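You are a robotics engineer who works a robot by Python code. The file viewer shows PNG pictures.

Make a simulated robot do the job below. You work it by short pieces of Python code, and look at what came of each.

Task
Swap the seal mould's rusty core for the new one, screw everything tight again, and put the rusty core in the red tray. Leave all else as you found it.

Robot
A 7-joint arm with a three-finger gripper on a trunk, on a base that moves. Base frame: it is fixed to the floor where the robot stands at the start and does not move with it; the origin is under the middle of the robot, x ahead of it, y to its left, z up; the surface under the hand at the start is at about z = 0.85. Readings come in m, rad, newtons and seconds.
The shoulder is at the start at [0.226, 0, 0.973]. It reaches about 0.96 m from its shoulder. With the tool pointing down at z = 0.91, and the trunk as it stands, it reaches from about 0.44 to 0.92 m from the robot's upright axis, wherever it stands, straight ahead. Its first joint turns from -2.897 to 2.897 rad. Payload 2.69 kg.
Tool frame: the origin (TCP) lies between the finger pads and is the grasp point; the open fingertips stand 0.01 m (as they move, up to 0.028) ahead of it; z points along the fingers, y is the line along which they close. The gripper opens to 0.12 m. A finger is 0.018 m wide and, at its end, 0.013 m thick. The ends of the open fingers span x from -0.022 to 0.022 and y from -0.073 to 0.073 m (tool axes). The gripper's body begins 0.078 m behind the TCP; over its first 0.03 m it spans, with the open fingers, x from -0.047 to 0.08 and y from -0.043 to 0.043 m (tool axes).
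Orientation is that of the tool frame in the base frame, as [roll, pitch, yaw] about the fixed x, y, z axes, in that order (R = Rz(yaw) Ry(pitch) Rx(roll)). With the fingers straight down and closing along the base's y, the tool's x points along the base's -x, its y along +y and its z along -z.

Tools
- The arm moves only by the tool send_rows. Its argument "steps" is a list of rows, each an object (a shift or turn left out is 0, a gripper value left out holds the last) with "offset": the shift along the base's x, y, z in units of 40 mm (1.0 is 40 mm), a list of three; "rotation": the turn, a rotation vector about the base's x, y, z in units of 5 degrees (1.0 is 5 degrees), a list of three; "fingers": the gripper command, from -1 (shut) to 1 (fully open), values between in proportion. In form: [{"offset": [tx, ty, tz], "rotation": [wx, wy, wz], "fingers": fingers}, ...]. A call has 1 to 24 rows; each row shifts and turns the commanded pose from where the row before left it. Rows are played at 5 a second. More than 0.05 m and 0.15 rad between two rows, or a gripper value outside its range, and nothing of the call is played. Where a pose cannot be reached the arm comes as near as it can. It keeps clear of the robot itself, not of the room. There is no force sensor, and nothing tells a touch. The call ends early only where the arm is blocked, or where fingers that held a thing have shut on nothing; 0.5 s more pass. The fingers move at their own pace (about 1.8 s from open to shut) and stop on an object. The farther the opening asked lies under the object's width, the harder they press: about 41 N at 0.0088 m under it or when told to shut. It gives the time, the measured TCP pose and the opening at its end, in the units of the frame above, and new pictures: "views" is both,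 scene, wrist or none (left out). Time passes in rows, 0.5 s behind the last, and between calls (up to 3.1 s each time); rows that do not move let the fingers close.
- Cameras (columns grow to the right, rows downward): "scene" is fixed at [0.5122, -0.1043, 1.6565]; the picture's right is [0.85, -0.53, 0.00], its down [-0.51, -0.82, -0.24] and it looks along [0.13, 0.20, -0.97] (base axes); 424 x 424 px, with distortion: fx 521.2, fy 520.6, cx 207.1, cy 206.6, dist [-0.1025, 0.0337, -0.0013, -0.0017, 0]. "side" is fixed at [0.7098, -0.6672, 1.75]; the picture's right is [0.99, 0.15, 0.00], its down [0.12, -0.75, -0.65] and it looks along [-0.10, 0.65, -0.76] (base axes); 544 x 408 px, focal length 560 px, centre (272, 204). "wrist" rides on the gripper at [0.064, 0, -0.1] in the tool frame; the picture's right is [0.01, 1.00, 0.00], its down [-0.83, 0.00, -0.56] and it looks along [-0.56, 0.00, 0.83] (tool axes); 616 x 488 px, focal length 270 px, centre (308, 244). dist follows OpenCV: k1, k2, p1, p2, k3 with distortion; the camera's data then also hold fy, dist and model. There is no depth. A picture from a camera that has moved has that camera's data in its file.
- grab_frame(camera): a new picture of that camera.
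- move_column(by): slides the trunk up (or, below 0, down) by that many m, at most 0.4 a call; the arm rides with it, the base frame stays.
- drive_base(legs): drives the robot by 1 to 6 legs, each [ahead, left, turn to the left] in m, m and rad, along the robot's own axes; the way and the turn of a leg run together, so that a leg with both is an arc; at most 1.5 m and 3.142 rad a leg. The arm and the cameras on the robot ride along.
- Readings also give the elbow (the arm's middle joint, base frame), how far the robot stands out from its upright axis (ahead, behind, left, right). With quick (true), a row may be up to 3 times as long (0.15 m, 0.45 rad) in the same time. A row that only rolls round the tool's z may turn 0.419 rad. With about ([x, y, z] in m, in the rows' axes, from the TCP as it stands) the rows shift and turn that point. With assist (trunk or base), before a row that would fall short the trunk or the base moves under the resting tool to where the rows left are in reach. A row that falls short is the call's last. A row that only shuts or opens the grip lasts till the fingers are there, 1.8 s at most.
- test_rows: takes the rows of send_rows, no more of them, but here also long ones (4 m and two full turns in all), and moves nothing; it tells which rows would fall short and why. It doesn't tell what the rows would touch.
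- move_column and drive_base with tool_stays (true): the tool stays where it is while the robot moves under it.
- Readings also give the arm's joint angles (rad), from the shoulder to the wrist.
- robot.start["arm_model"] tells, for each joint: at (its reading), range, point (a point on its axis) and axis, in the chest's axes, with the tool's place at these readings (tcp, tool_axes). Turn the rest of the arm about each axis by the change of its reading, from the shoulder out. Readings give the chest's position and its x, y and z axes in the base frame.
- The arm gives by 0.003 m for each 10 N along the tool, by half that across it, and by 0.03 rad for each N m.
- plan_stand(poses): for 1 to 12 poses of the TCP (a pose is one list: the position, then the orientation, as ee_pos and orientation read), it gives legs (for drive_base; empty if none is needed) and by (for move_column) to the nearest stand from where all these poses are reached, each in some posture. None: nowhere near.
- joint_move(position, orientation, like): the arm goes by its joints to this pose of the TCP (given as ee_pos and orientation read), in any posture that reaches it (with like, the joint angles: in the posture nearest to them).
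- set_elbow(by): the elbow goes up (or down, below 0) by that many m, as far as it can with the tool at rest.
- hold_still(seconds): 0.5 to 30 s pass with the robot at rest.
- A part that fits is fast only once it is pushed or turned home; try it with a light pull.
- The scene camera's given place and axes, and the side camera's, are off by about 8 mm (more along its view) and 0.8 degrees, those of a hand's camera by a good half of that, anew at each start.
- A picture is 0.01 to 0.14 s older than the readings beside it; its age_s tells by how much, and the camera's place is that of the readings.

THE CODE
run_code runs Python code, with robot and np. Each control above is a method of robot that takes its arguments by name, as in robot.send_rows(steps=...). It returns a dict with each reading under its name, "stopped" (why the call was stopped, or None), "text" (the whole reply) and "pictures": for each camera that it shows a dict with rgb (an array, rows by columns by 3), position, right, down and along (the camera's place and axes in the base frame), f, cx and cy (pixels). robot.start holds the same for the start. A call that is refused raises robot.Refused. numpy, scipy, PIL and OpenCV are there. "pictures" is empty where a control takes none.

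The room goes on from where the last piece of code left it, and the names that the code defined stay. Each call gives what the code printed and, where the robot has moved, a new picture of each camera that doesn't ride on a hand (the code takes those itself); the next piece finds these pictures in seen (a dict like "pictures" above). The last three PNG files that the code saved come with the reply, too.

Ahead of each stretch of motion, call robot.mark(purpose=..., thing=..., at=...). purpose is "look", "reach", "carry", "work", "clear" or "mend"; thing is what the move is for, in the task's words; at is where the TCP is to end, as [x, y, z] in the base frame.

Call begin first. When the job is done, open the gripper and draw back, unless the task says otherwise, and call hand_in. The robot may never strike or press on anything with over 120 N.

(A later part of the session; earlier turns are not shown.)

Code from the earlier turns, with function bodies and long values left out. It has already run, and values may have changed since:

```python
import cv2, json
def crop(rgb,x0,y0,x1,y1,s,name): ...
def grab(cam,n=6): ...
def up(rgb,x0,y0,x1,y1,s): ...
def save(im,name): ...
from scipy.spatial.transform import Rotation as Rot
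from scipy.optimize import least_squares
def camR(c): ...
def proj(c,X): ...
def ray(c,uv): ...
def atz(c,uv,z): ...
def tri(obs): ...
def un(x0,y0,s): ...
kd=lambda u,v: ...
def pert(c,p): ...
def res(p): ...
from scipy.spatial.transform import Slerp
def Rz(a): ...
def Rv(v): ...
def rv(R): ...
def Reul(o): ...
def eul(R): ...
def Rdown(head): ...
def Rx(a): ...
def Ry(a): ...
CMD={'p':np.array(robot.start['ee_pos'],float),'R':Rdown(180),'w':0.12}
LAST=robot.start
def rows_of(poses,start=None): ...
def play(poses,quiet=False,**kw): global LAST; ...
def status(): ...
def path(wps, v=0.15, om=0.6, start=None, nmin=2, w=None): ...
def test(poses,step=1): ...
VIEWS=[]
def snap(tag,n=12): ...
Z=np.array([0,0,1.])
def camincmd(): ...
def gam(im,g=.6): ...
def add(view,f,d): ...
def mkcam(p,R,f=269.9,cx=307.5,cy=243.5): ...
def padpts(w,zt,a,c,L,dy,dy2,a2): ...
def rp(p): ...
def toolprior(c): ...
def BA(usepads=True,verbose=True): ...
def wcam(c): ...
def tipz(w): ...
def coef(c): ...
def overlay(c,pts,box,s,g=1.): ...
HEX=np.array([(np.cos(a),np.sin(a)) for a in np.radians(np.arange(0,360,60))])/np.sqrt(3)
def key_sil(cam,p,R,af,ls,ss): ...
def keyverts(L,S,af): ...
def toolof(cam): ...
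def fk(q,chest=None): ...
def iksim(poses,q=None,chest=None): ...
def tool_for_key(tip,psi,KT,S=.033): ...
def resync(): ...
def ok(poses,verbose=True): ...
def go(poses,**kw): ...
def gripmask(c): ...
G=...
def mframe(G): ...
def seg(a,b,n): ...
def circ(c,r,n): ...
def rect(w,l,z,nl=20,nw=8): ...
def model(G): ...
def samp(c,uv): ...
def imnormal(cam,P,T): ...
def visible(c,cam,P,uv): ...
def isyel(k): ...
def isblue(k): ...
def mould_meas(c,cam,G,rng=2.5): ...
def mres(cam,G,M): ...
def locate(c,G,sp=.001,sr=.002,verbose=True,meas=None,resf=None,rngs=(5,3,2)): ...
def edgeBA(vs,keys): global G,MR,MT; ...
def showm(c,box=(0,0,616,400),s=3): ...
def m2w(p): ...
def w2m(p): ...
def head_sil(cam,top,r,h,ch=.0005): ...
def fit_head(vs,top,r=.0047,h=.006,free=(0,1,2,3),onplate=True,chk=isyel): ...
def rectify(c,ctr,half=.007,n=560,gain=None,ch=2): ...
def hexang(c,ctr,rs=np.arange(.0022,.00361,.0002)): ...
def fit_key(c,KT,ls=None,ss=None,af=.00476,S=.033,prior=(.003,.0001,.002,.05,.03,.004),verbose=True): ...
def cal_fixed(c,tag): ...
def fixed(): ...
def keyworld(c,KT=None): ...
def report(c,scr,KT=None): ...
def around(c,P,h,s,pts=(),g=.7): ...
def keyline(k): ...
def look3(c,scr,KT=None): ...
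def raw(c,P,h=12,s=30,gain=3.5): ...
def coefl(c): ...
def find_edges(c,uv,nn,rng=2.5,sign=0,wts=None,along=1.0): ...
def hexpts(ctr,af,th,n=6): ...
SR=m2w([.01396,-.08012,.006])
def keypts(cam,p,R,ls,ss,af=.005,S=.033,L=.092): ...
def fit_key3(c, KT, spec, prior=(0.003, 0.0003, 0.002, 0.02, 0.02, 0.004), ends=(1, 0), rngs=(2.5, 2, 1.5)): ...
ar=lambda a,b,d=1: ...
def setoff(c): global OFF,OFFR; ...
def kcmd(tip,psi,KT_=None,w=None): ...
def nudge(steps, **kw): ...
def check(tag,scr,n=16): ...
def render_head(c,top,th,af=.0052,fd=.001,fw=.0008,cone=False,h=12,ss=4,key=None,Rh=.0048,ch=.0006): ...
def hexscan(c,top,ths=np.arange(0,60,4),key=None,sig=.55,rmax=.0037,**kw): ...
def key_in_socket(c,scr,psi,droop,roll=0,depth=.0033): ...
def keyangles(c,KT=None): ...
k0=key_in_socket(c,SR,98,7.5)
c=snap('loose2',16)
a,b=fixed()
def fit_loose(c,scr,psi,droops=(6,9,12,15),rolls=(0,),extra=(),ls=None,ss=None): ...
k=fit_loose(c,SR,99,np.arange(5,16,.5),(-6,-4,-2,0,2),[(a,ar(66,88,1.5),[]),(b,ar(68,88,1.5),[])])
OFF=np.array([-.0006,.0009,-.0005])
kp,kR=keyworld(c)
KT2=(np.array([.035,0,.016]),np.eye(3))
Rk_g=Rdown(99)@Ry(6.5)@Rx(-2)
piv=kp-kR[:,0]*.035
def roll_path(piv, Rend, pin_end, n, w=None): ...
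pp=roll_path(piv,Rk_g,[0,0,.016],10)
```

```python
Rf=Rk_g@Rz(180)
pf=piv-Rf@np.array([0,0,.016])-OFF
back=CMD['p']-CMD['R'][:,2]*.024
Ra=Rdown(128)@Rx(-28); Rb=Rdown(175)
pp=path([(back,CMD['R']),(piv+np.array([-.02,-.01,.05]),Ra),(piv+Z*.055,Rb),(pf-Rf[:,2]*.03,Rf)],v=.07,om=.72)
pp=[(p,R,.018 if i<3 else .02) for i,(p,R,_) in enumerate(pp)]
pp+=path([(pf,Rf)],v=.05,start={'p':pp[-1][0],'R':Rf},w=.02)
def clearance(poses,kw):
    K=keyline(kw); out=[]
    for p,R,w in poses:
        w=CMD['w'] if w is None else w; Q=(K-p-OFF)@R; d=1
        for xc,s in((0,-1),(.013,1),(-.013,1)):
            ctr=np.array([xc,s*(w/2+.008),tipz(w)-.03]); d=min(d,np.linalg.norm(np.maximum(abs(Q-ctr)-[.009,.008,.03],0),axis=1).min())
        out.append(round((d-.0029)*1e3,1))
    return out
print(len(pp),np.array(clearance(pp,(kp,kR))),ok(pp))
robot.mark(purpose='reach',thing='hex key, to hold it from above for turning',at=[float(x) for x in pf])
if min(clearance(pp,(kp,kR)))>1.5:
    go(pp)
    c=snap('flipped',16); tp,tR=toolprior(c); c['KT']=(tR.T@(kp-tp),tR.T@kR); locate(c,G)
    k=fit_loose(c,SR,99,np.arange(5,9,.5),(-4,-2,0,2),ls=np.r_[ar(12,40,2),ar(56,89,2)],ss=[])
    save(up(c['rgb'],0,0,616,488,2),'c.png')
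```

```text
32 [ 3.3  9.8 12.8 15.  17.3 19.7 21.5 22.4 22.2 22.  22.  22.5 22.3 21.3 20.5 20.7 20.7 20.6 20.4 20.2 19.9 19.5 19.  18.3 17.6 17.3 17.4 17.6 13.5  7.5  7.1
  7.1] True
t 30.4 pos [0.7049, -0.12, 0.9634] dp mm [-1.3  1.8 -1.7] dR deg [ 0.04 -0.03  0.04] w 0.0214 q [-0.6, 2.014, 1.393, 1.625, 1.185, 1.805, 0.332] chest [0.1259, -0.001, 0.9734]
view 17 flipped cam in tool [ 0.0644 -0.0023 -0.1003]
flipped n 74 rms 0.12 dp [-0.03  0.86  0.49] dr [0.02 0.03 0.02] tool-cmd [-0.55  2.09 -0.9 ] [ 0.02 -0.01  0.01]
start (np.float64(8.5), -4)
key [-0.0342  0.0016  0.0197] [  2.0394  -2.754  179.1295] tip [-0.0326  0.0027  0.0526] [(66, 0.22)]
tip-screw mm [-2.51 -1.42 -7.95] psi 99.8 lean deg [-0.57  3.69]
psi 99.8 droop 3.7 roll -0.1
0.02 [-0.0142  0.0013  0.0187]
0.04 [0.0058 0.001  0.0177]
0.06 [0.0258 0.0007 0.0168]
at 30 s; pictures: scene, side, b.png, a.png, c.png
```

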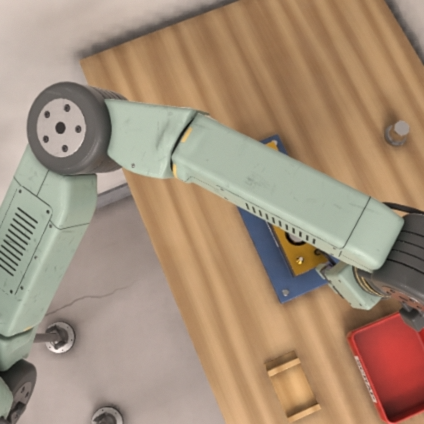

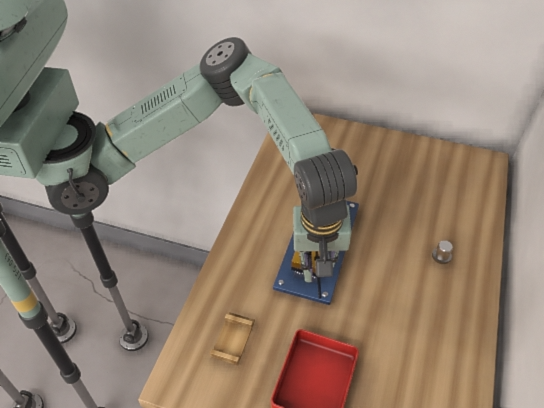

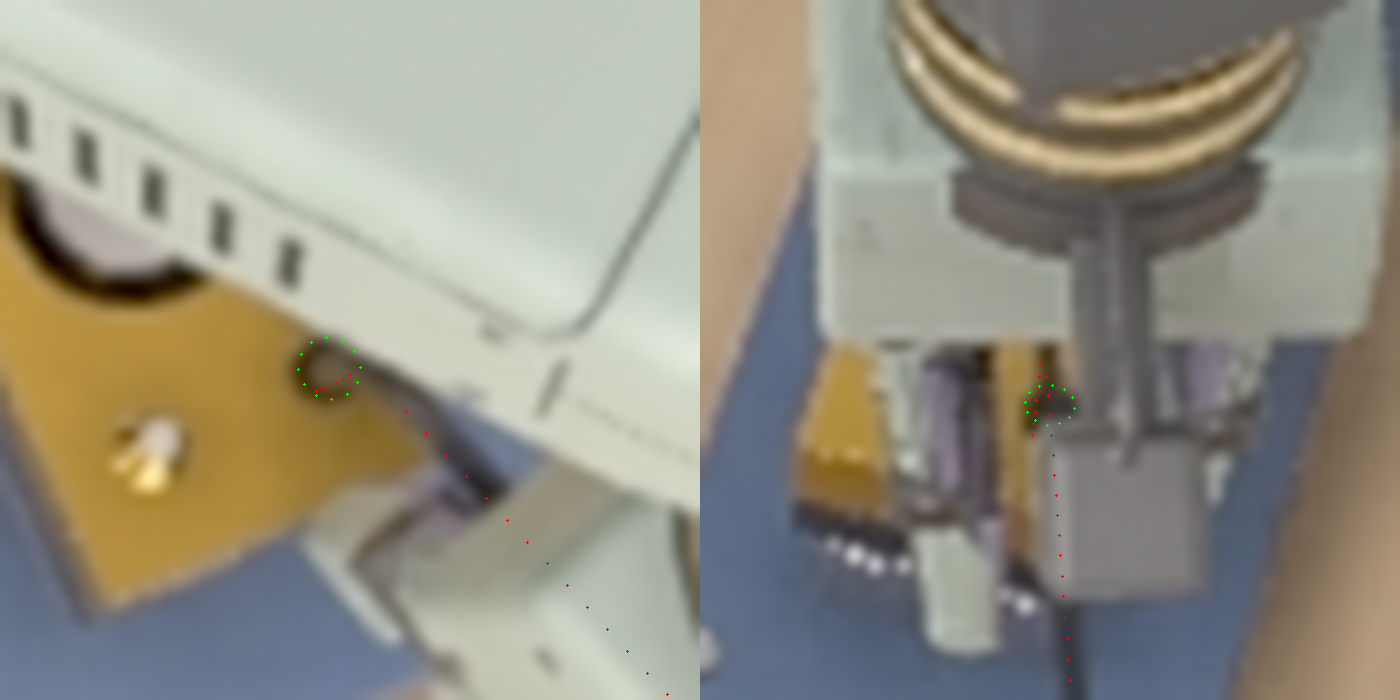

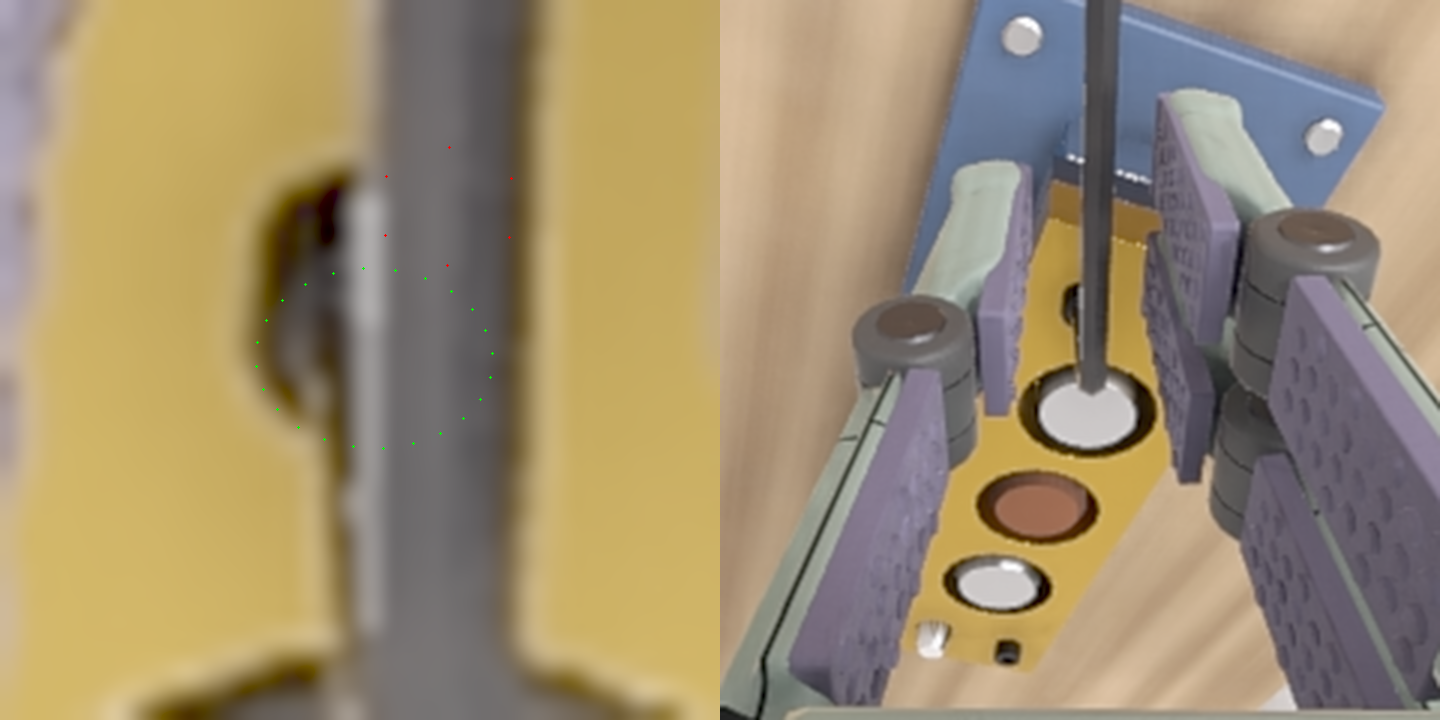

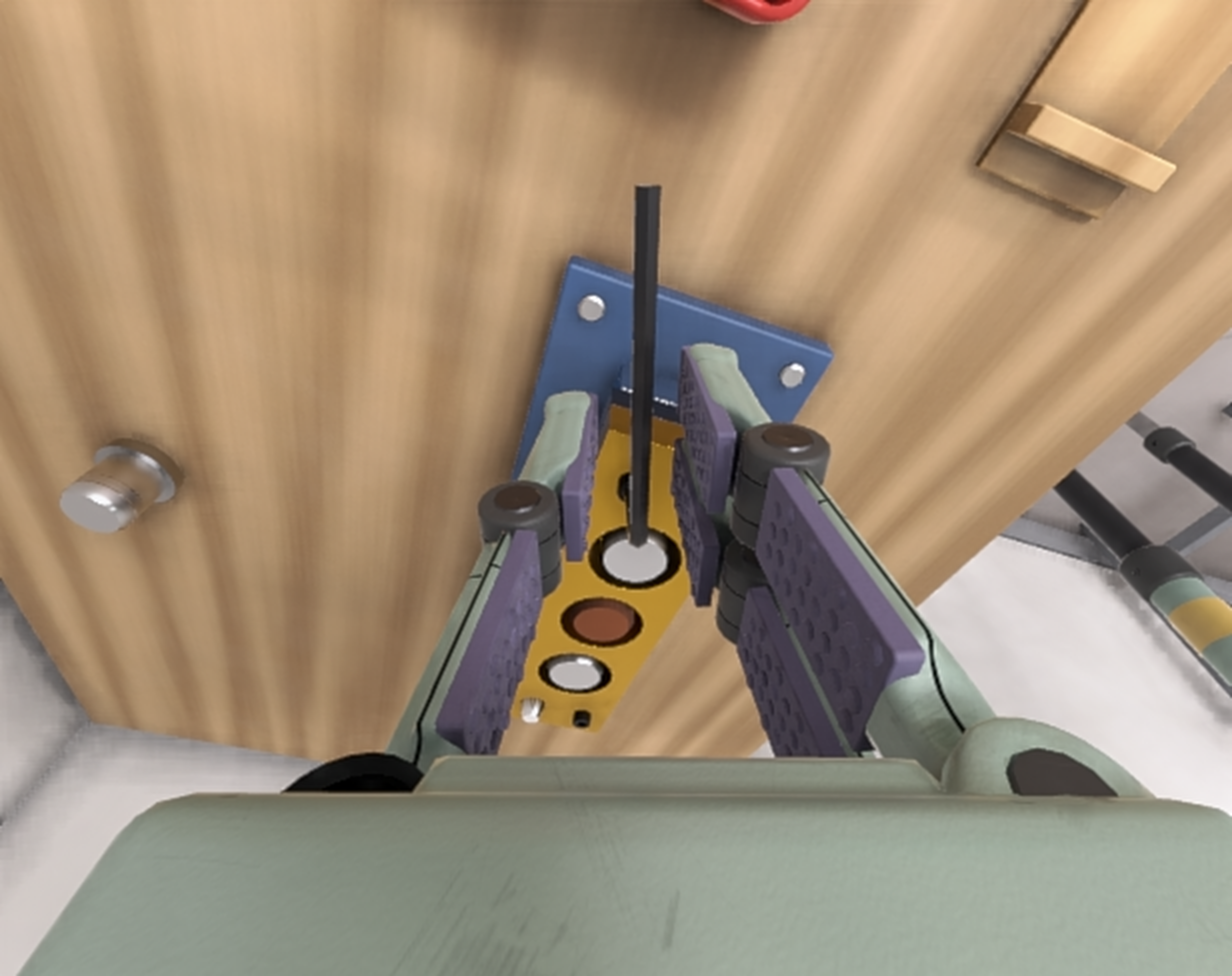

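```python
RB=.008
def keysec(s,rb=None):
    # s<0: long arm at that distance; 0..1: the bend; >1: short arm at s-1 m
    rb=rb or RB
    if s<0: return np.array([s,0,0]),np.array([1.,0,0]),np.array([0,0,-1.])
    if s>1: return np.array([0,0,s-1]),np.array([0,0,1.]),np.array([1.,0,0])
    a=s*np.pi/2; n=np.array([np.sin(a),0,-np.cos(a)]); return np.array([-rb,0,rb])+rb*n,np.array([np.cos(a),0,np.sin(a)]),n
def keymesh(st,rb=None,af=.005):
    C,T,N=map(np.array,zip(*[keysec(s,rb) for s in st])); return C,T,C[:,None]+af*(HEX[None,:,0,None]*N[:,None]+HEX[None,:,1,None]*np.array([0,1.,0]))
ST=np.r_[-ar(10,89,2),np.linspace(.05,.95,8),1+ar(10,25,1.5)]
def keyall(cam,p,R,mesh,S=.033):
    C,T,Vx=mesh; q0=proj(cam,p+C@R.T); tg=proj(cam,p+(C+T*1e-3)@R.T)-q0; ln=np.linalg.norm(tg,axis=1); tg/=ln[:,None]; n=np.stack([-tg[:,1],tg[:,0]],1)
    q=proj(cam,p+Vx.reshape(-1,3)@R.T).reshape(-1,6,2); e=((q-q0[:,None])*n[:,None]).sum(-1); k=np.arange(len(C))
    P=np.stack([q[k,e.argmax(1)],q[k,e.argmin(1)]],1).reshape(-1,2); N=np.stack([n,-n],1).reshape(-1,2)
    # long end, and the bend's far end as seen along the long arm
    h=proj(cam,p+keyverts(.092,S,.0046)[:6]@R.T); d=h.mean(0)-q0[0]; d/=np.linalg.norm(d)
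    bq=proj(cam,p+BENDV@R.T)
    return np.vstack([P,h[(h@d).argmax()],bq[(bq@-d).argmax()]]),np.vstack([N,d,-d])
def mkmesh(rb):
    global RB,MESH,BENDV,DENSE
    RB=rb; MESH=keymesh(ST); BENDV=keymesh(np.linspace(0,1,20),af=.0047)[2].reshape(-1,3); DENSE=keymesh(np.r_[-.092,-rb,np.linspace(.1,1,8),1.033])[2]
mkmesh(.008)
def keyfill(q,p,R):
    H,Wd=q['f32'].shape[:2]; m=np.zeros((H*4,Wd*4),np.uint8); uv=(proj(q['cam'],p+DENSE.reshape(-1,3)@R.T).reshape(-1,6,2)+.5)*4-.5
    for i in range(len(uv)-1): cv2.fillConvexPoly(m,cv2.convexHull(uv[i:i+2].reshape(-1,2).round().astype(np.int32)),1)
    return m
def kpose(x): R=Rdown(np.degrees(x[3]))@Ry(np.degrees(x[4]))@Rx(np.degrees(x[5])); return x[:3]-R[:,2]*.033,R
def kparam(p,R):
    psi=np.arctan2(R[1,0],R[0,0]); e=Rot.from_matrix(Rdown(np.degrees(psi)).T@R).as_euler('YXZ'); return np.r_[p+R[:,2]*.033,psi,e[0],e[1]]
def fitkey(c,x0,sig,held=False,use=(1,1,1),rngs=(4,2.5,1.5),verbose=True,scr=None):
    if 'fixed' not in c: c['fixed']=fixed()
    pics=[q for q,u in zip((c,)+tuple(c['fixed']),use) if u]; x=np.array(x0,float); sig=np.r_[np.array(sig[:3])/1e3,np.radians(sig[3:])]; tp,tR=c['tool']
    for rng in rngs:
        E=[]
        for q in pics:
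            p,R=kpose(x); P,N=keyall(q['cam'],p,R,MESH); Q,g=find_edges(q,P,N,rng if q is c else min(rng,1.5),1,along=.4); g=g>(4 if q is c else 6)
            m=keyfill(q,p,R); t=((P+N*1.5+.5)*4).astype(int); g&=m[np.clip(t[:,1],0,m.shape[0]-1),np.clip(t[:,0],0,m.shape[1]-1)]==0
            ins=samp(q,Q-N*(2 if q is c else 1.3)); out=samp(q,Q+N*2); g&=(ins.max(1)<95)&(out.max(1)>ins.max(1)+15)
            n=len(g)-2; wd=((Q-P)*N).sum(1)[:n].reshape(-1,2).sum(1); both=g[:n].reshape(-1,2).all(1)&(abs(wd)<(1. if q is c else .6))
            Ct=(p+MESH[0]@R.T-tp)@tR
            if q is c and c['w']<.012:
                v=proj(c['cam'],p+MESH[0]@R.T); both&=~((v[:,1]>172)&(v[:,1]<286)&(abs(v[:,0]-320)<25))
            g[:n]=np.repeat(both,2)
            if q is not c: g[-2:]=False
            E.append((Q,N,g))
        wt=np.r_[np.ones(2*len(ST)),1.5,1.5]
        parts=lambda x:[(((keyall(q['cam'],*kpose(x),MESH)[0]-Q)*N).sum(1)*wt)[g] for q,(Q,N,g) in zip(pics,E)]
        def f(x):
            r=[np.concatenate(parts(x))/.3,(x-x0)/sig]
            if held:
                p,R=kpose(x); p=tR.T@(p-tp); R=tR.T@R; r.append([(p[1]-.0003)/.0003,R[1,0]/.01])
            return np.concatenate(r)
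        s=least_squares(f,x,loss='soft_l1',x_scale=sig); x=s.x
    p,R=kpose(x); c['KT']=(tR.T@(p-tp),tR.T@R); c.pop('mask',None); c['kx']=x; c['kE']=E
    if verbose:
        sd=np.sqrt(np.diag(np.linalg.inv(s.jac.T@s.jac)))
        print('KEY tip',np.round((x[:3]-(0 if scr is None else scr))*1e3,2),'psi,droop,roll',np.round(np.degrees(x[3:]),1),'sd',np.round(sd[:3]*1e3,2),np.round(np.degrees(sd[3:]),2),[(len(r),round(float(np.sqrt((r**2).mean())),2)) for r in parts(x) if len(r)],'ends',E[0][2][-2:])
        print('  in tool',np.round(c['KT'][0]*1e3,2),np.round(Rot.from_matrix(c['KT'][1]).as_euler('xyz',degrees=True),2))
    return x
def showkey(c,box=(220,70,420,330),s=5,name='c.png'):
    P,N=keyall(c['cam'],*keyworld(c),MESH); g=c['kE'][0][2]; save(overlay(c,[(P[g],(255,0,0)),(P[~g],(0,255,255))],box,s,.7),name)
V16=VIEWS[16]; x16=kparam(kp,kR)
for rb in(.007,.0075,.008,.009,.01):
    mkmesh(rb); print(rb); fitkey(V16,x16,(1,1,1,3,3,3),scr=SR)
```

```text
0.007
KEY tip [ 0.94  0.14 -3.11] psi,droop,roll [99.9  6.5 -6.4] sd [0.46 0.09 0.12] [0.15 0.21 0.7 ] [(69, 0.34), (38, 0.15), (36, 0.17)] ends [False  True]
  in tool [29.73  0.56 13.58] [55.45  4.85  5.24]
0.0075
KEY tip [ 0.7   0.16 -3.13] psi,droop,roll [99.8  6.5 -5.8] sd [0.38 0.08 0.11] [0.14 0.18 0.55] [(70, 0.26), (38, 0.13), (38, 0.33)] ends [ True  True]
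  in tool [29.77  0.61 13.66] [56.02  4.77  5.32]
0.008
KEY tip [ 0.24  0.23 -3.12] psi,droop,roll [99.7  6.7 -4.9] sd [0.39 0.08 0.11] [0.15 0.19 0.55] [(69, 0.22), (38, 0.13), (36, 0.16)] ends [False  True]
  in tool [29.82  0.69 13.71] [56.94  4.84  5.48]
0.009
KEY tip [-0.07  0.23 -3.19] psi,droop,roll [99.5  6.7 -3.7] sd [0.42 0.09 0.12] [0.16 0.19 0.59] [(70, 0.19), (36, 0.13), (36, 0.17)] ends [ True  True]
  in tool [29.85  0.83 14.01] [58.06  4.61  5.67]
0.01
KEY tip [-0.49  0.28 -3.17] psi,droop,roll [99.3  6.9 -2.7] sd [0.47 0.09 0.13] [0.17 0.21 0.69] [(70, 0.3), (36, 0.14), (36, 0.17)] ends [ True  True]
  in tool [29.89  0.95 14.14] [59.09  4.58  5.86]
at 30 s; pictures: none, as the robot has not moved
```

```python
mkmesh(.0086); x16=fitkey(V16,x16,(1,1,1,3,3,3),scr=SR)
x=fitkey(c,x16,(.2,.2,.3,2,1,1),scr=SR)
kp,kR=kpose(x); tp,tR=c['tool']
dy=(tR.T@(kp-kR[:,0]*.035-tp))[1]-.0003; print('dy',dy)
robot.mark(purpose='work',thing='right screw, loosen with the hex key',at=[float(v) for v in CMD['p']])
p1=CMD['p']+CMD['R'][:,1]*dy*.3
go([(p1,CMD['R'],.012),(p1,CMD['R'],0)])
c=snap('gripF',16); c['KT']=VIEWS[-2]['KT']; locate(c,G)
x=fitkey(c,x,(.2,.2,.5,2,2,2),held=True,scr=SR); showkey(c)
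```

```text
KEY tip [ 0.14  0.2  -3.19] psi,droop,roll [99.5  6.6 -4.3] sd [0.4  0.08 0.11] [0.16 0.19 0.56] [(70, 0.18), (36, 0.12), (36, 0.17)] ends [ True  True]
  in tool [29.84  0.77 13.93] [57.54  4.63  5.57]
KEY tip [-0.14  0.15 -3.32] psi,droop,roll [99.6  6.4 -4.2] sd [0.23 0.18 0.19] [0.06 0.3  0.42] [(62, 0.31), (10, 0.3), (56, 0.31)] ends [ True  True]
  in tool [-34.28   1.2   15.25] [ -2.1   -0.06 179.38]
dy 0.000520575931500754
t 31.8 pos [0.7049, -0.1199, 0.9633] dp mm [-1.1  1.9 -1.8] dR deg [ 0.04 -0.03  0.04] w 0.0047 q [-0.6, 2.014, 1.393, 1.627, 1.183, 1.803, 0.332] chest [0.1259, -0.001, 0.9734]
view 18 gripF cam in tool [ 0.0644 -0.0023 -0.1003]
gripF n 33 rms 0.21 dp [-0.11  0.26  0.89] dr [ 0.02  0.02 -0.01] tool-cmd [-0.5   1.61 -0.59] [ 0.01 -0.   -0.01]
KEY tip [-0.26 -0.23 -2.52] psi,droop,roll [99.2  7.9 -2.3] sd [0.24 0.39 0.22] [0.13 0.65 0.53] [(32, 0.23), (6, 0.43), (14, 0.38)] ends [ True  True]
  in tool [-33.67   0.14  14.75] [ -0.28   1.36 179.86]
at 32 s; pictures: scene, side, c.png
```

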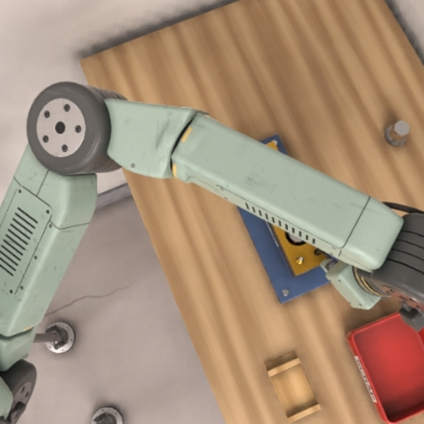

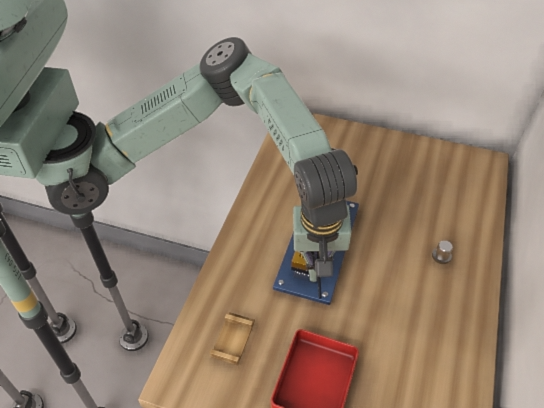

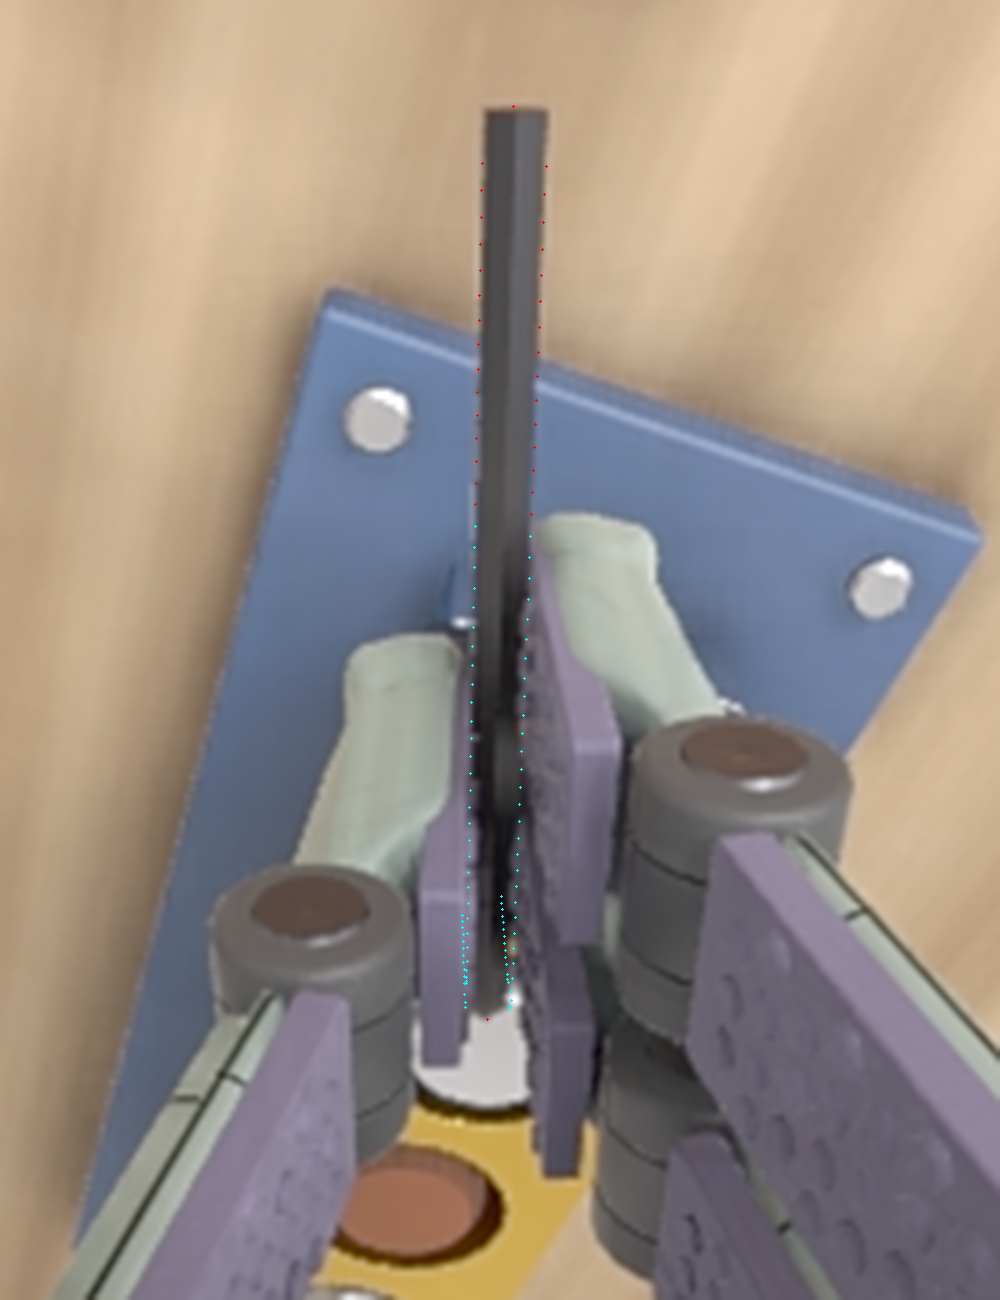

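```python
KT=(np.array([-.034,.0002,.0145]),Rot.from_euler('xyz',[-.2,.7,179.9],degrees=True).as_matrix())
OFF=np.array([-.0004,.0012,-.0008]); OFFR=np.eye(3)
def kcmd2(tip,psi,droop=0,roll=0,w=None,KT_=None):
    k=KT_ or KT; p,R=kpose(np.r_[tip,np.radians([psi,droop,roll])]); Rt=R@k[1].T; return p-Rt@k[0]-OFF,OFFR.T@Rt,w
pp=[kcmd2(SR-Z*.0038,99,4.5,-1.3),kcmd2(SR-Z*.0044,99,2,-.6),kcmd2(SR-Z*.005,99.5)]+[kcmd2(SR-Z*.005,s) for s in (102,105,108,111,114,117)]
robot.mark(purpose='work',thing='right screw, loosen with the hex key',at=[float(v) for v in pp[-1][0]])
go(pp)
def checkheld(tag,scr,sig=(1,1,1,3,2,2),n=16,show=True):
    c=snap(tag,n); c['KT']=KT; locate(c,G); x0=kparam(*keyworld(c,KT)); print('by grip: tip',np.round((x0[:3]-scr)*1e3,2),np.round(np.degrees(x0[3:]),1))
    fitkey(c,x0,sig,held=True,scr=scr)
    if show: look3(c,scr); showkey(c)
    return c
c=checkheld('crackR',SR)
```

```text
t 34.1 pos [0.7168, -0.1114, 0.9683] dp mm [-0.4  0.4  1. ] dR deg [-0.02 -0.19  0.02] w 0.0047 q [-0.67, 1.998, 1.372, 1.604, 1.127, 1.723, 0.086] chest [0.1256, -0.0011, 0.9735]
view 19 crackR cam in tool [ 0.064  -0.0007 -0.0999]
crackR n 4 rms 0.07 dp [-0.17  0.39  0.67] dr [ 0.03 -0.    0.  ] tool-cmd [-0.49  0.35  1.91] [-0.04 -0.23 -0.  ]
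by grip: tip [ 0.1  -0.88 -2.37] [117.   -0.1  -0.2]
KEY tip [-0.03 -1.52 -3.54] psi,droop,roll [116.9  -0.5   0.7] sd [0.49 0.35 0.21] [0.14 0.34 0.94] [(32, 0.22), (2, 0.36), (20, 0.21)] ends [ True  True]
  in tool [-33.71   0.08  15.69] [  0.73   0.36 179.96]
at 34 s; pictures: scene, side, b.png, a.png, c.png
```

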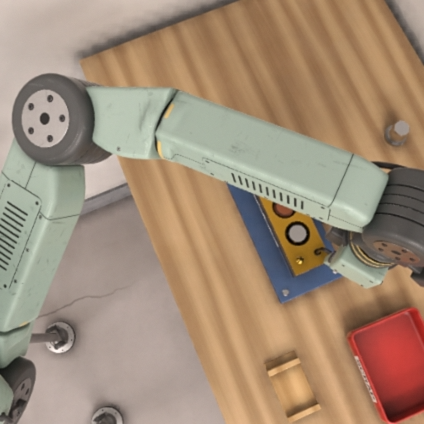

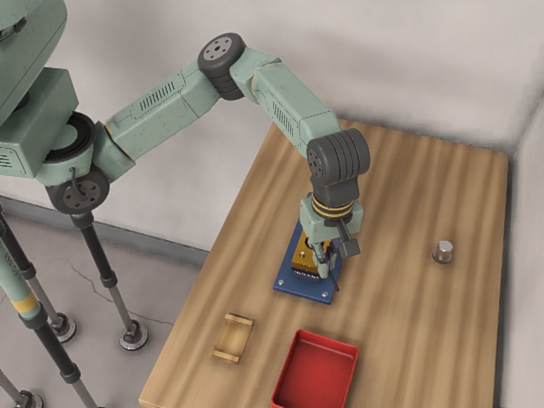

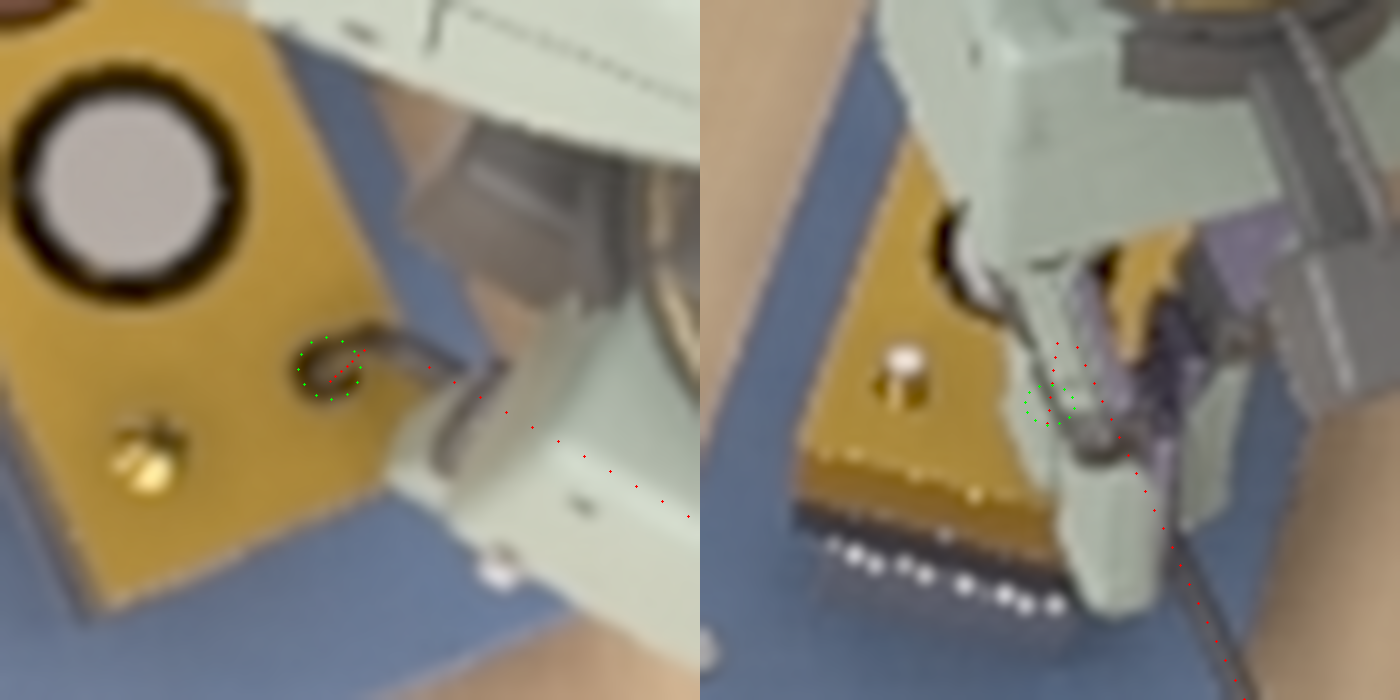

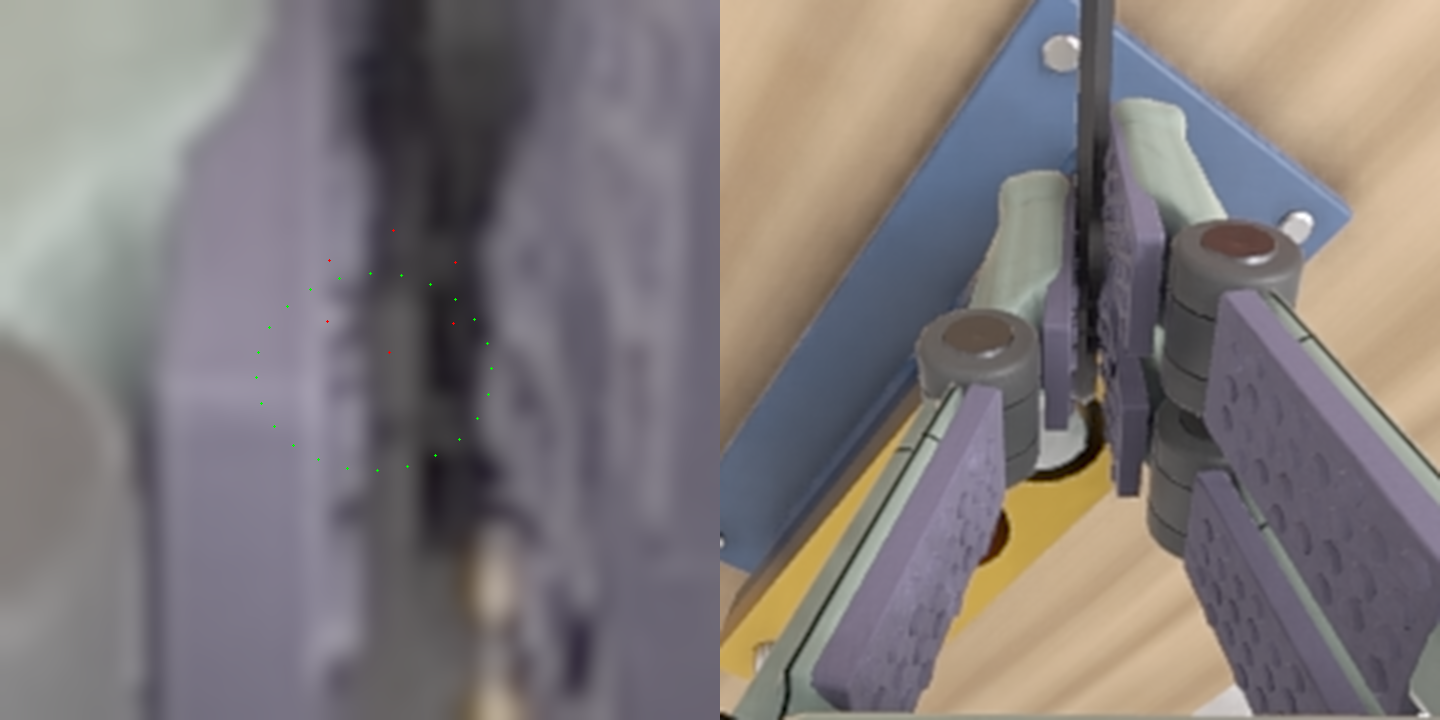

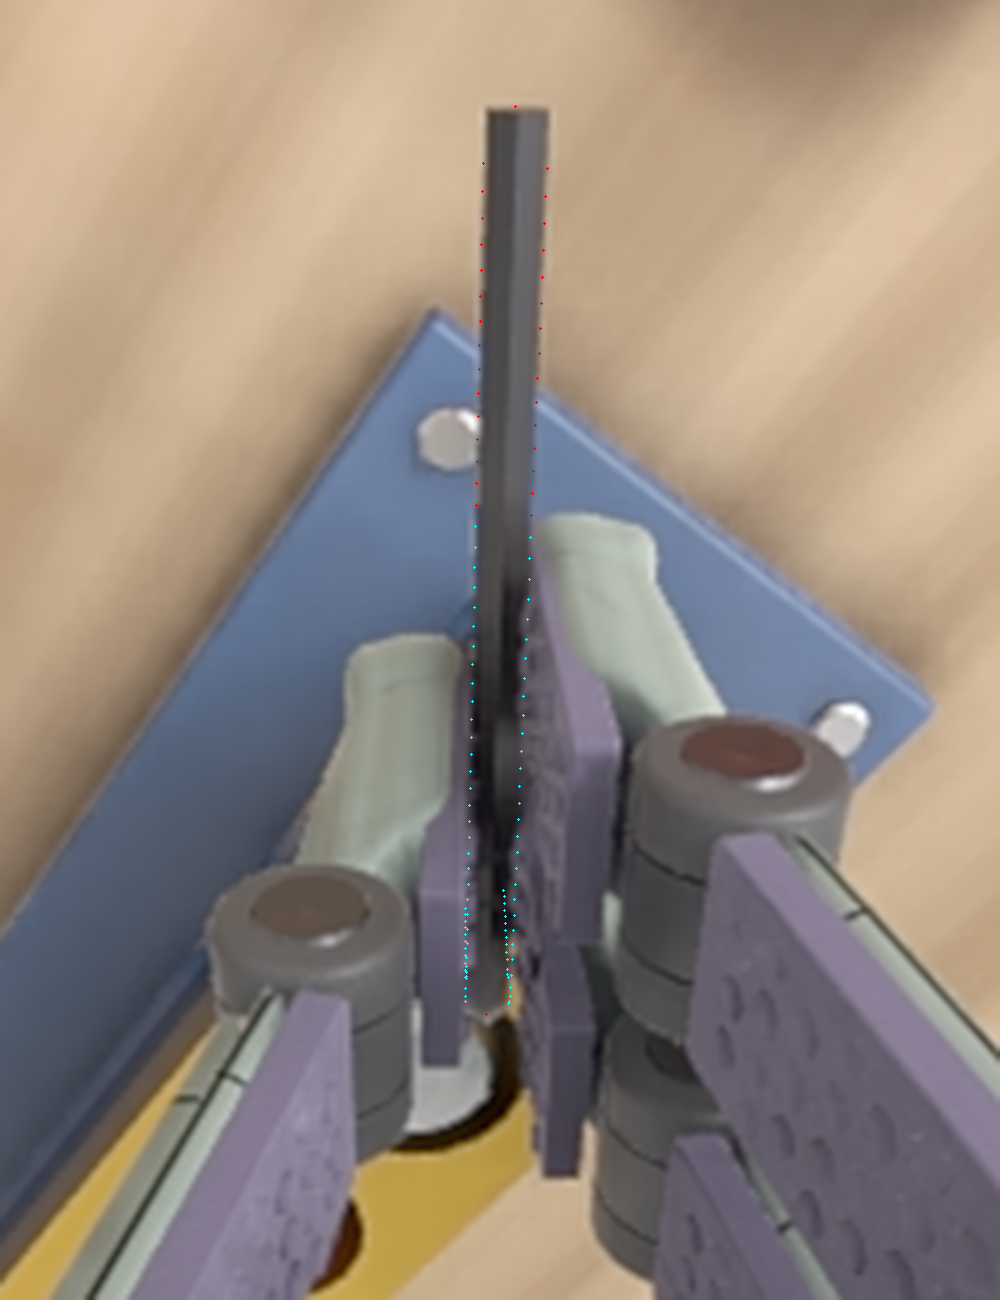

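```python
G['tz']=.0673
def model(G):
    it=[('top',s) for s in rect(G['hw'],G['hl'],0,40,14)]+[('ring',circ((0,k*G['pitch'],0),G['rr'],40)) for k in(-1,0,1)]
    it+=[('base',s) for s in rect(G['bw'],G['bl'],-G['bz'],30,14)]+[('foot',s) for s in rect(G['bw'],G['bl'],-G['tz'],30,14)]
    return np.vstack([s[0] for k,s in it]),np.vstack([s[1] for k,s in it]),np.concatenate([[k]*len(s[0]) for k,s in it])
USEPLATE=True
def mould_meas(c,cam,G,rng=2.5):
    o,R=mframe(G); P,T,K=model(G); P=o+P@R.T; T=T@R.T; uv,n=imnormal(cam,P,T); v=visible(c,cam,P,uv)
    uv=np.clip(uv,-50,700); Q,g=find_edges(c,uv,n,rng,along=.7); bb=(K=='base')|(K=='foot')
    Q[bb],g[bb]=find_edges(c,uv[bb],n[bb],rng,1,wts=(1,0,0),along=.7)
    ins=samp(c,Q-n*2); out=samp(c,Q+n*2)
    far=((P-cam['position'])*np.cross(T,Z)).sum(1)>0
    good=v&(g>5)&((USEPLATE&(((K=='top')&isyel(ins)&~isyel(out))|((K=='ring')&isyel(out)&(samp(c,Q-n*1.2).max(1)<75))))|((((K=='base')&far)|((K=='foot')&~far))&(ins[:,2]>1.2*ins[:,0])&(out[:,0]>out[:,2]*1.2)&(out[:,2]>.5*out[:,1])))
    return Q,n,good
pp=[kcmd2(SR-Z*(.0042-.001*(s-117)/360),s) for s in np.r_[121,np.linspace(128,275,19),279]]
robot.mark(purpose='work',thing='right screw, unscrew with the hex key',at=[float(v) for v in pp[-1][0]])
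go(pp)
c=checkheld('halfR',SR)
print(LAST['text'])
```

```text
t 38.6 pos [0.696, -0.0484, 0.9694] dp mm [-0.2  0.   0.9] dR deg [-0.26  0.07  0.16] w 0.0047 q [-0.848, 2.007, 1.332, 1.707, 1.105, 1.731, -2.677] chest [0.1257, -0.0011, 0.9732]
view 20 halfR cam in tool [ 0.0644  0.0009 -0.0988]
halfR n 146 rms 0.23 dp [-0.45  0.69 -0.12] dr [-0.06 -0.05 -0.09] tool-cmd [0.18 1.46 0.44] [-0.29  0.03  0.09]
by grip: tip [ 0.61  0.03 -2.35] [-80.9   0.3  -0.1]
KEY tip [ 0.87 -0.56 -2.86] psi,droop,roll [-81.4   1.6   1.2] sd [0.28 0.93 1.  ] [0.19 1.8  0.8 ] [(7, 0.24), (40, 0.23)] ends [False  True]
  in tool [-33.88  -0.36  15.03] [   1.09    1.99 -179.59]
time_s: 38.6
ee_pos: [0.696, -0.0484, 0.9694]
orientation: [3.14, -0.008, 1.729]
width: 0.0047
joint angles: [-0.848, 2.007, 1.332, 1.707, 1.105, 1.731, -2.677]
elbow: [0.4669, 0.2187, 1.1329]
joints allow a turn about the tool's z of: [5.76, -0.349]
trunk travel left (down, up): [-0.55, 0.063]
robot x, y, heading: [0.0018, -0.0004, 0.004]
stands out: [0.747, 0.306, 0.306, 0.306]
chest position: [0.1257, -0.0011, 0.9732]
chest axes: [[1.0, -0.0001, 0.0002], [0.0001, 1.0, 0.0002], [-0.0002, -0.0002, 1.0]]
at 39 s; pictures: scene, side, b.png, a.png, c.png
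```

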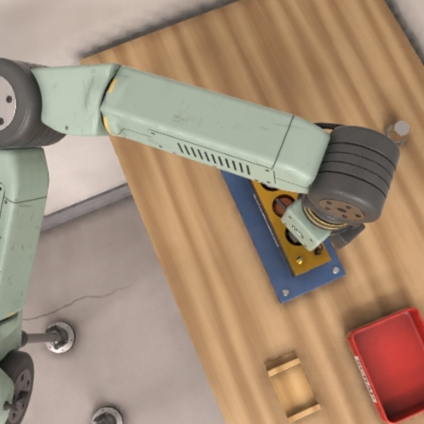

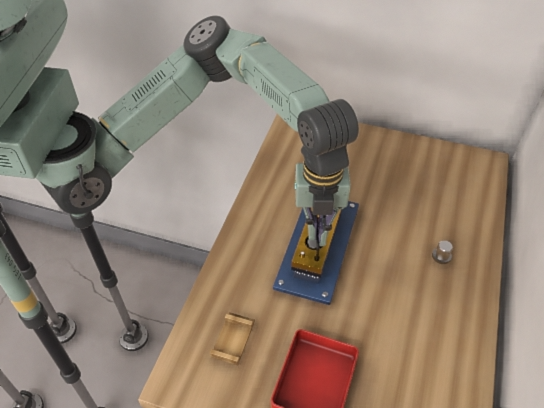

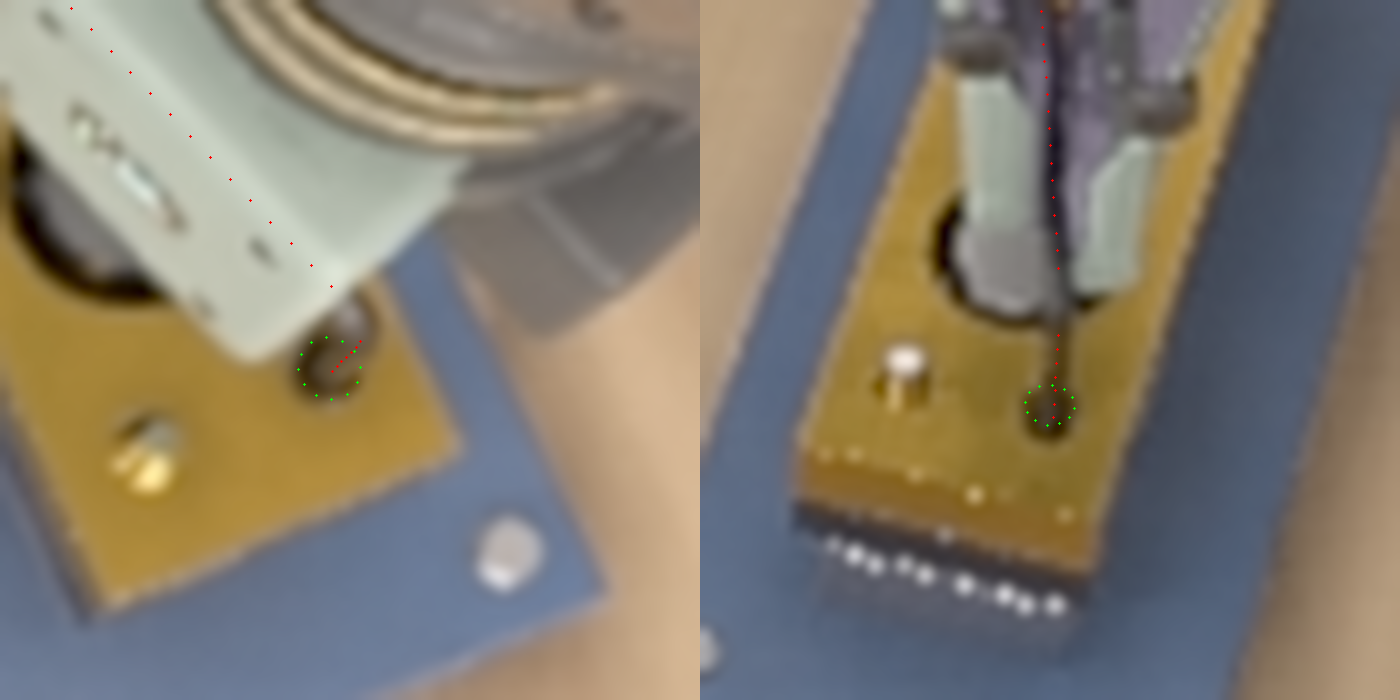

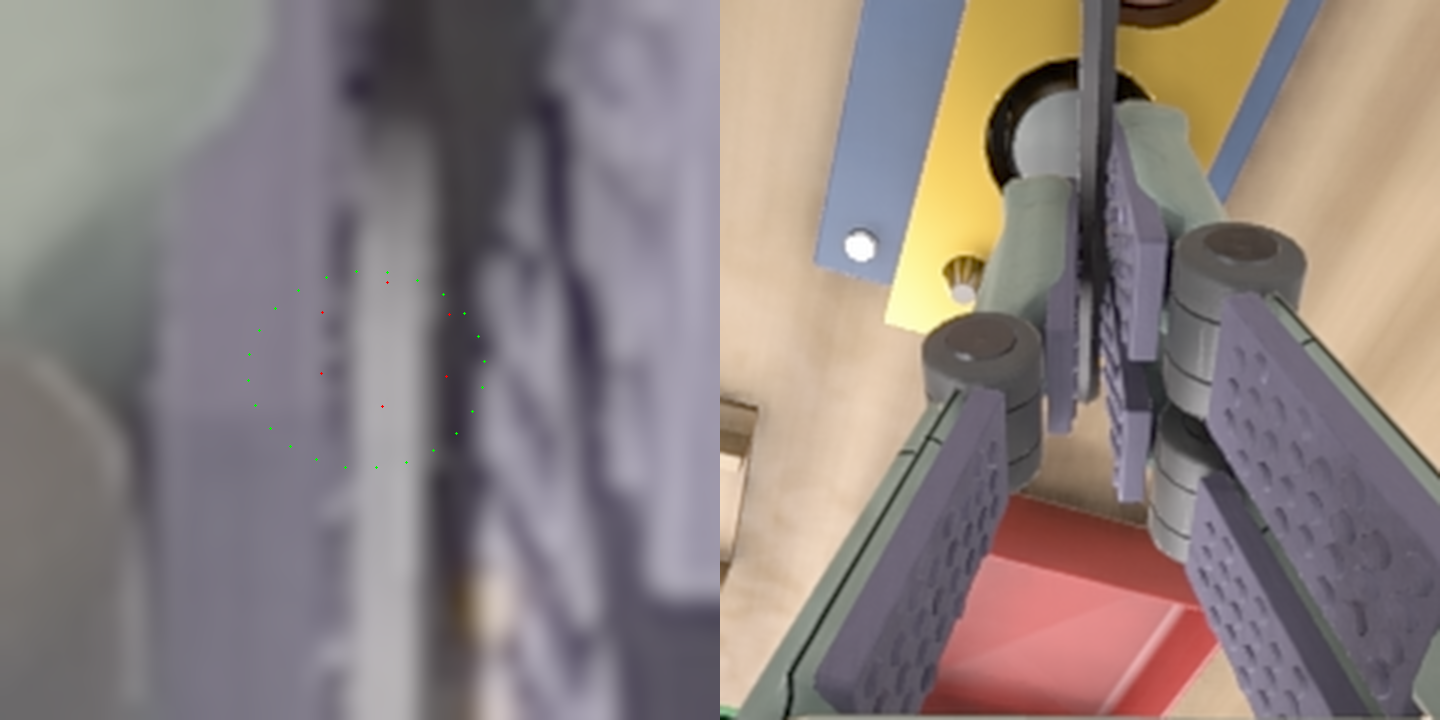

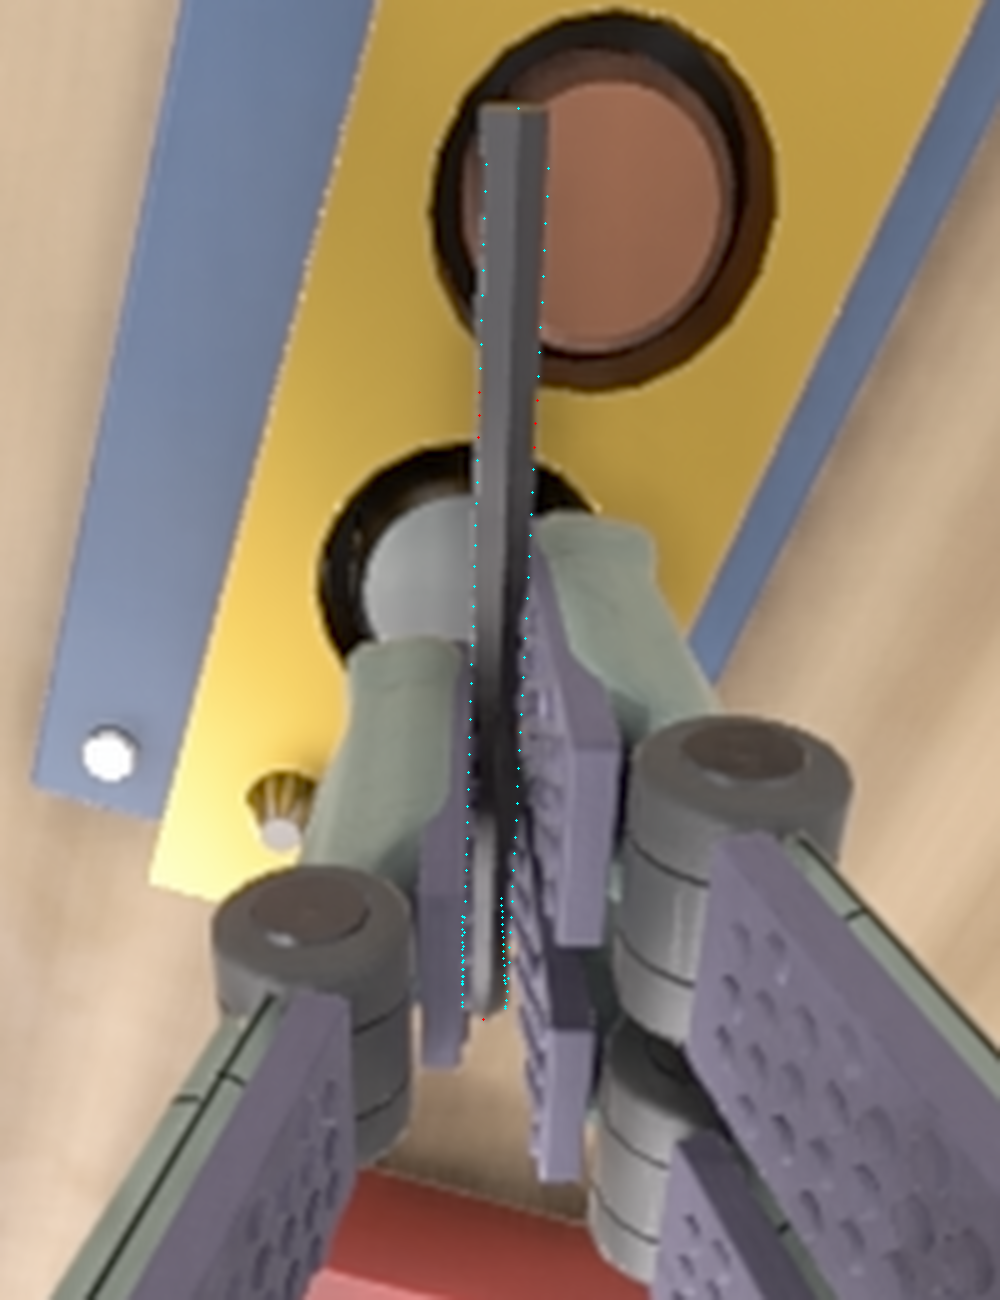

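```python
RC=.058; WC=.016
def crankpose(scr,a,head,rise,lift=0,w=WC):
    return scr+RC*np.array([np.cos(np.radians(a)),np.sin(np.radians(a)),0])+Z*(.011+rise+lift+tipz(WC))-OFF,Rdown(head),w
p0,R0,_=kcmd2(SR-Z*.0027,279)
pp=[(p0,R0,0),(p0,R0,WC)]
robot.mark(purpose='work',thing='right screw, crank it out with the hex key',at=[float(v) for v in crankpose(SR,160,360,.0007)[0]])
go(pp)
c=snap('rel1',12); c['KT']=key_in_socket(dict(tool=toolprior(c)),SR,279,6.5); locate(c,G)
x=fitkey(c,np.r_[SR-Z*.0027,np.radians([279,6.6,0])],(.2,.2,1,3,1.5,3),scr=SR,rngs=(5,3,2)); showkey(c)
a0=58
pp=path([(p0+Z*.016,R0),crankpose(SR,a0+4,445,.0005,.022)[:2],crankpose(SR,a0+2,432,.0005)[:2]],v=.075,om=.7,w=WC)
print(clearance(pp,kpose(x)))
```

```text
t 39.2 pos [0.6972, -0.0467, 0.9664] dp mm [ 1.   1.7 -3.2] dR deg [ 0.15 -0.27  0.33] w 0.0159 q [-0.848, 2.011, 1.333, 1.709, 1.11, 1.733, -2.679] chest [0.1259, -0.001, 0.9731]
view 21 rel1 cam in tool [ 0.0651  0.0012 -0.1018]
rel1 n 135 rms 0.22 dp [-1.05 -0.02  1.27] dr [-0.07  0.03  0.03] tool-cmd [ 0.8   2.78 -0.68] [ 0.05 -0.18  0.33]
KEY tip [ 0.7  -0.27 -2.22] psi,droop,roll [273.3   8.4   2.9] sd [0.25 0.33 0.84] [0.13 0.93 0.52] [(39, 0.34), (12, 0.16), (56, 0.26)] ends [False  True]
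  in tool [-30.77  -2.    14.55] [   2.59    9.18 -174.08]
[np.float64(1.9), np.float64(6.0), np.float64(4.2), np.float64(5.7), np.float64(7.1), np.float64(4.2), np.float64(4.3)]
at 39 s; pictures: scene, side, c.png
```

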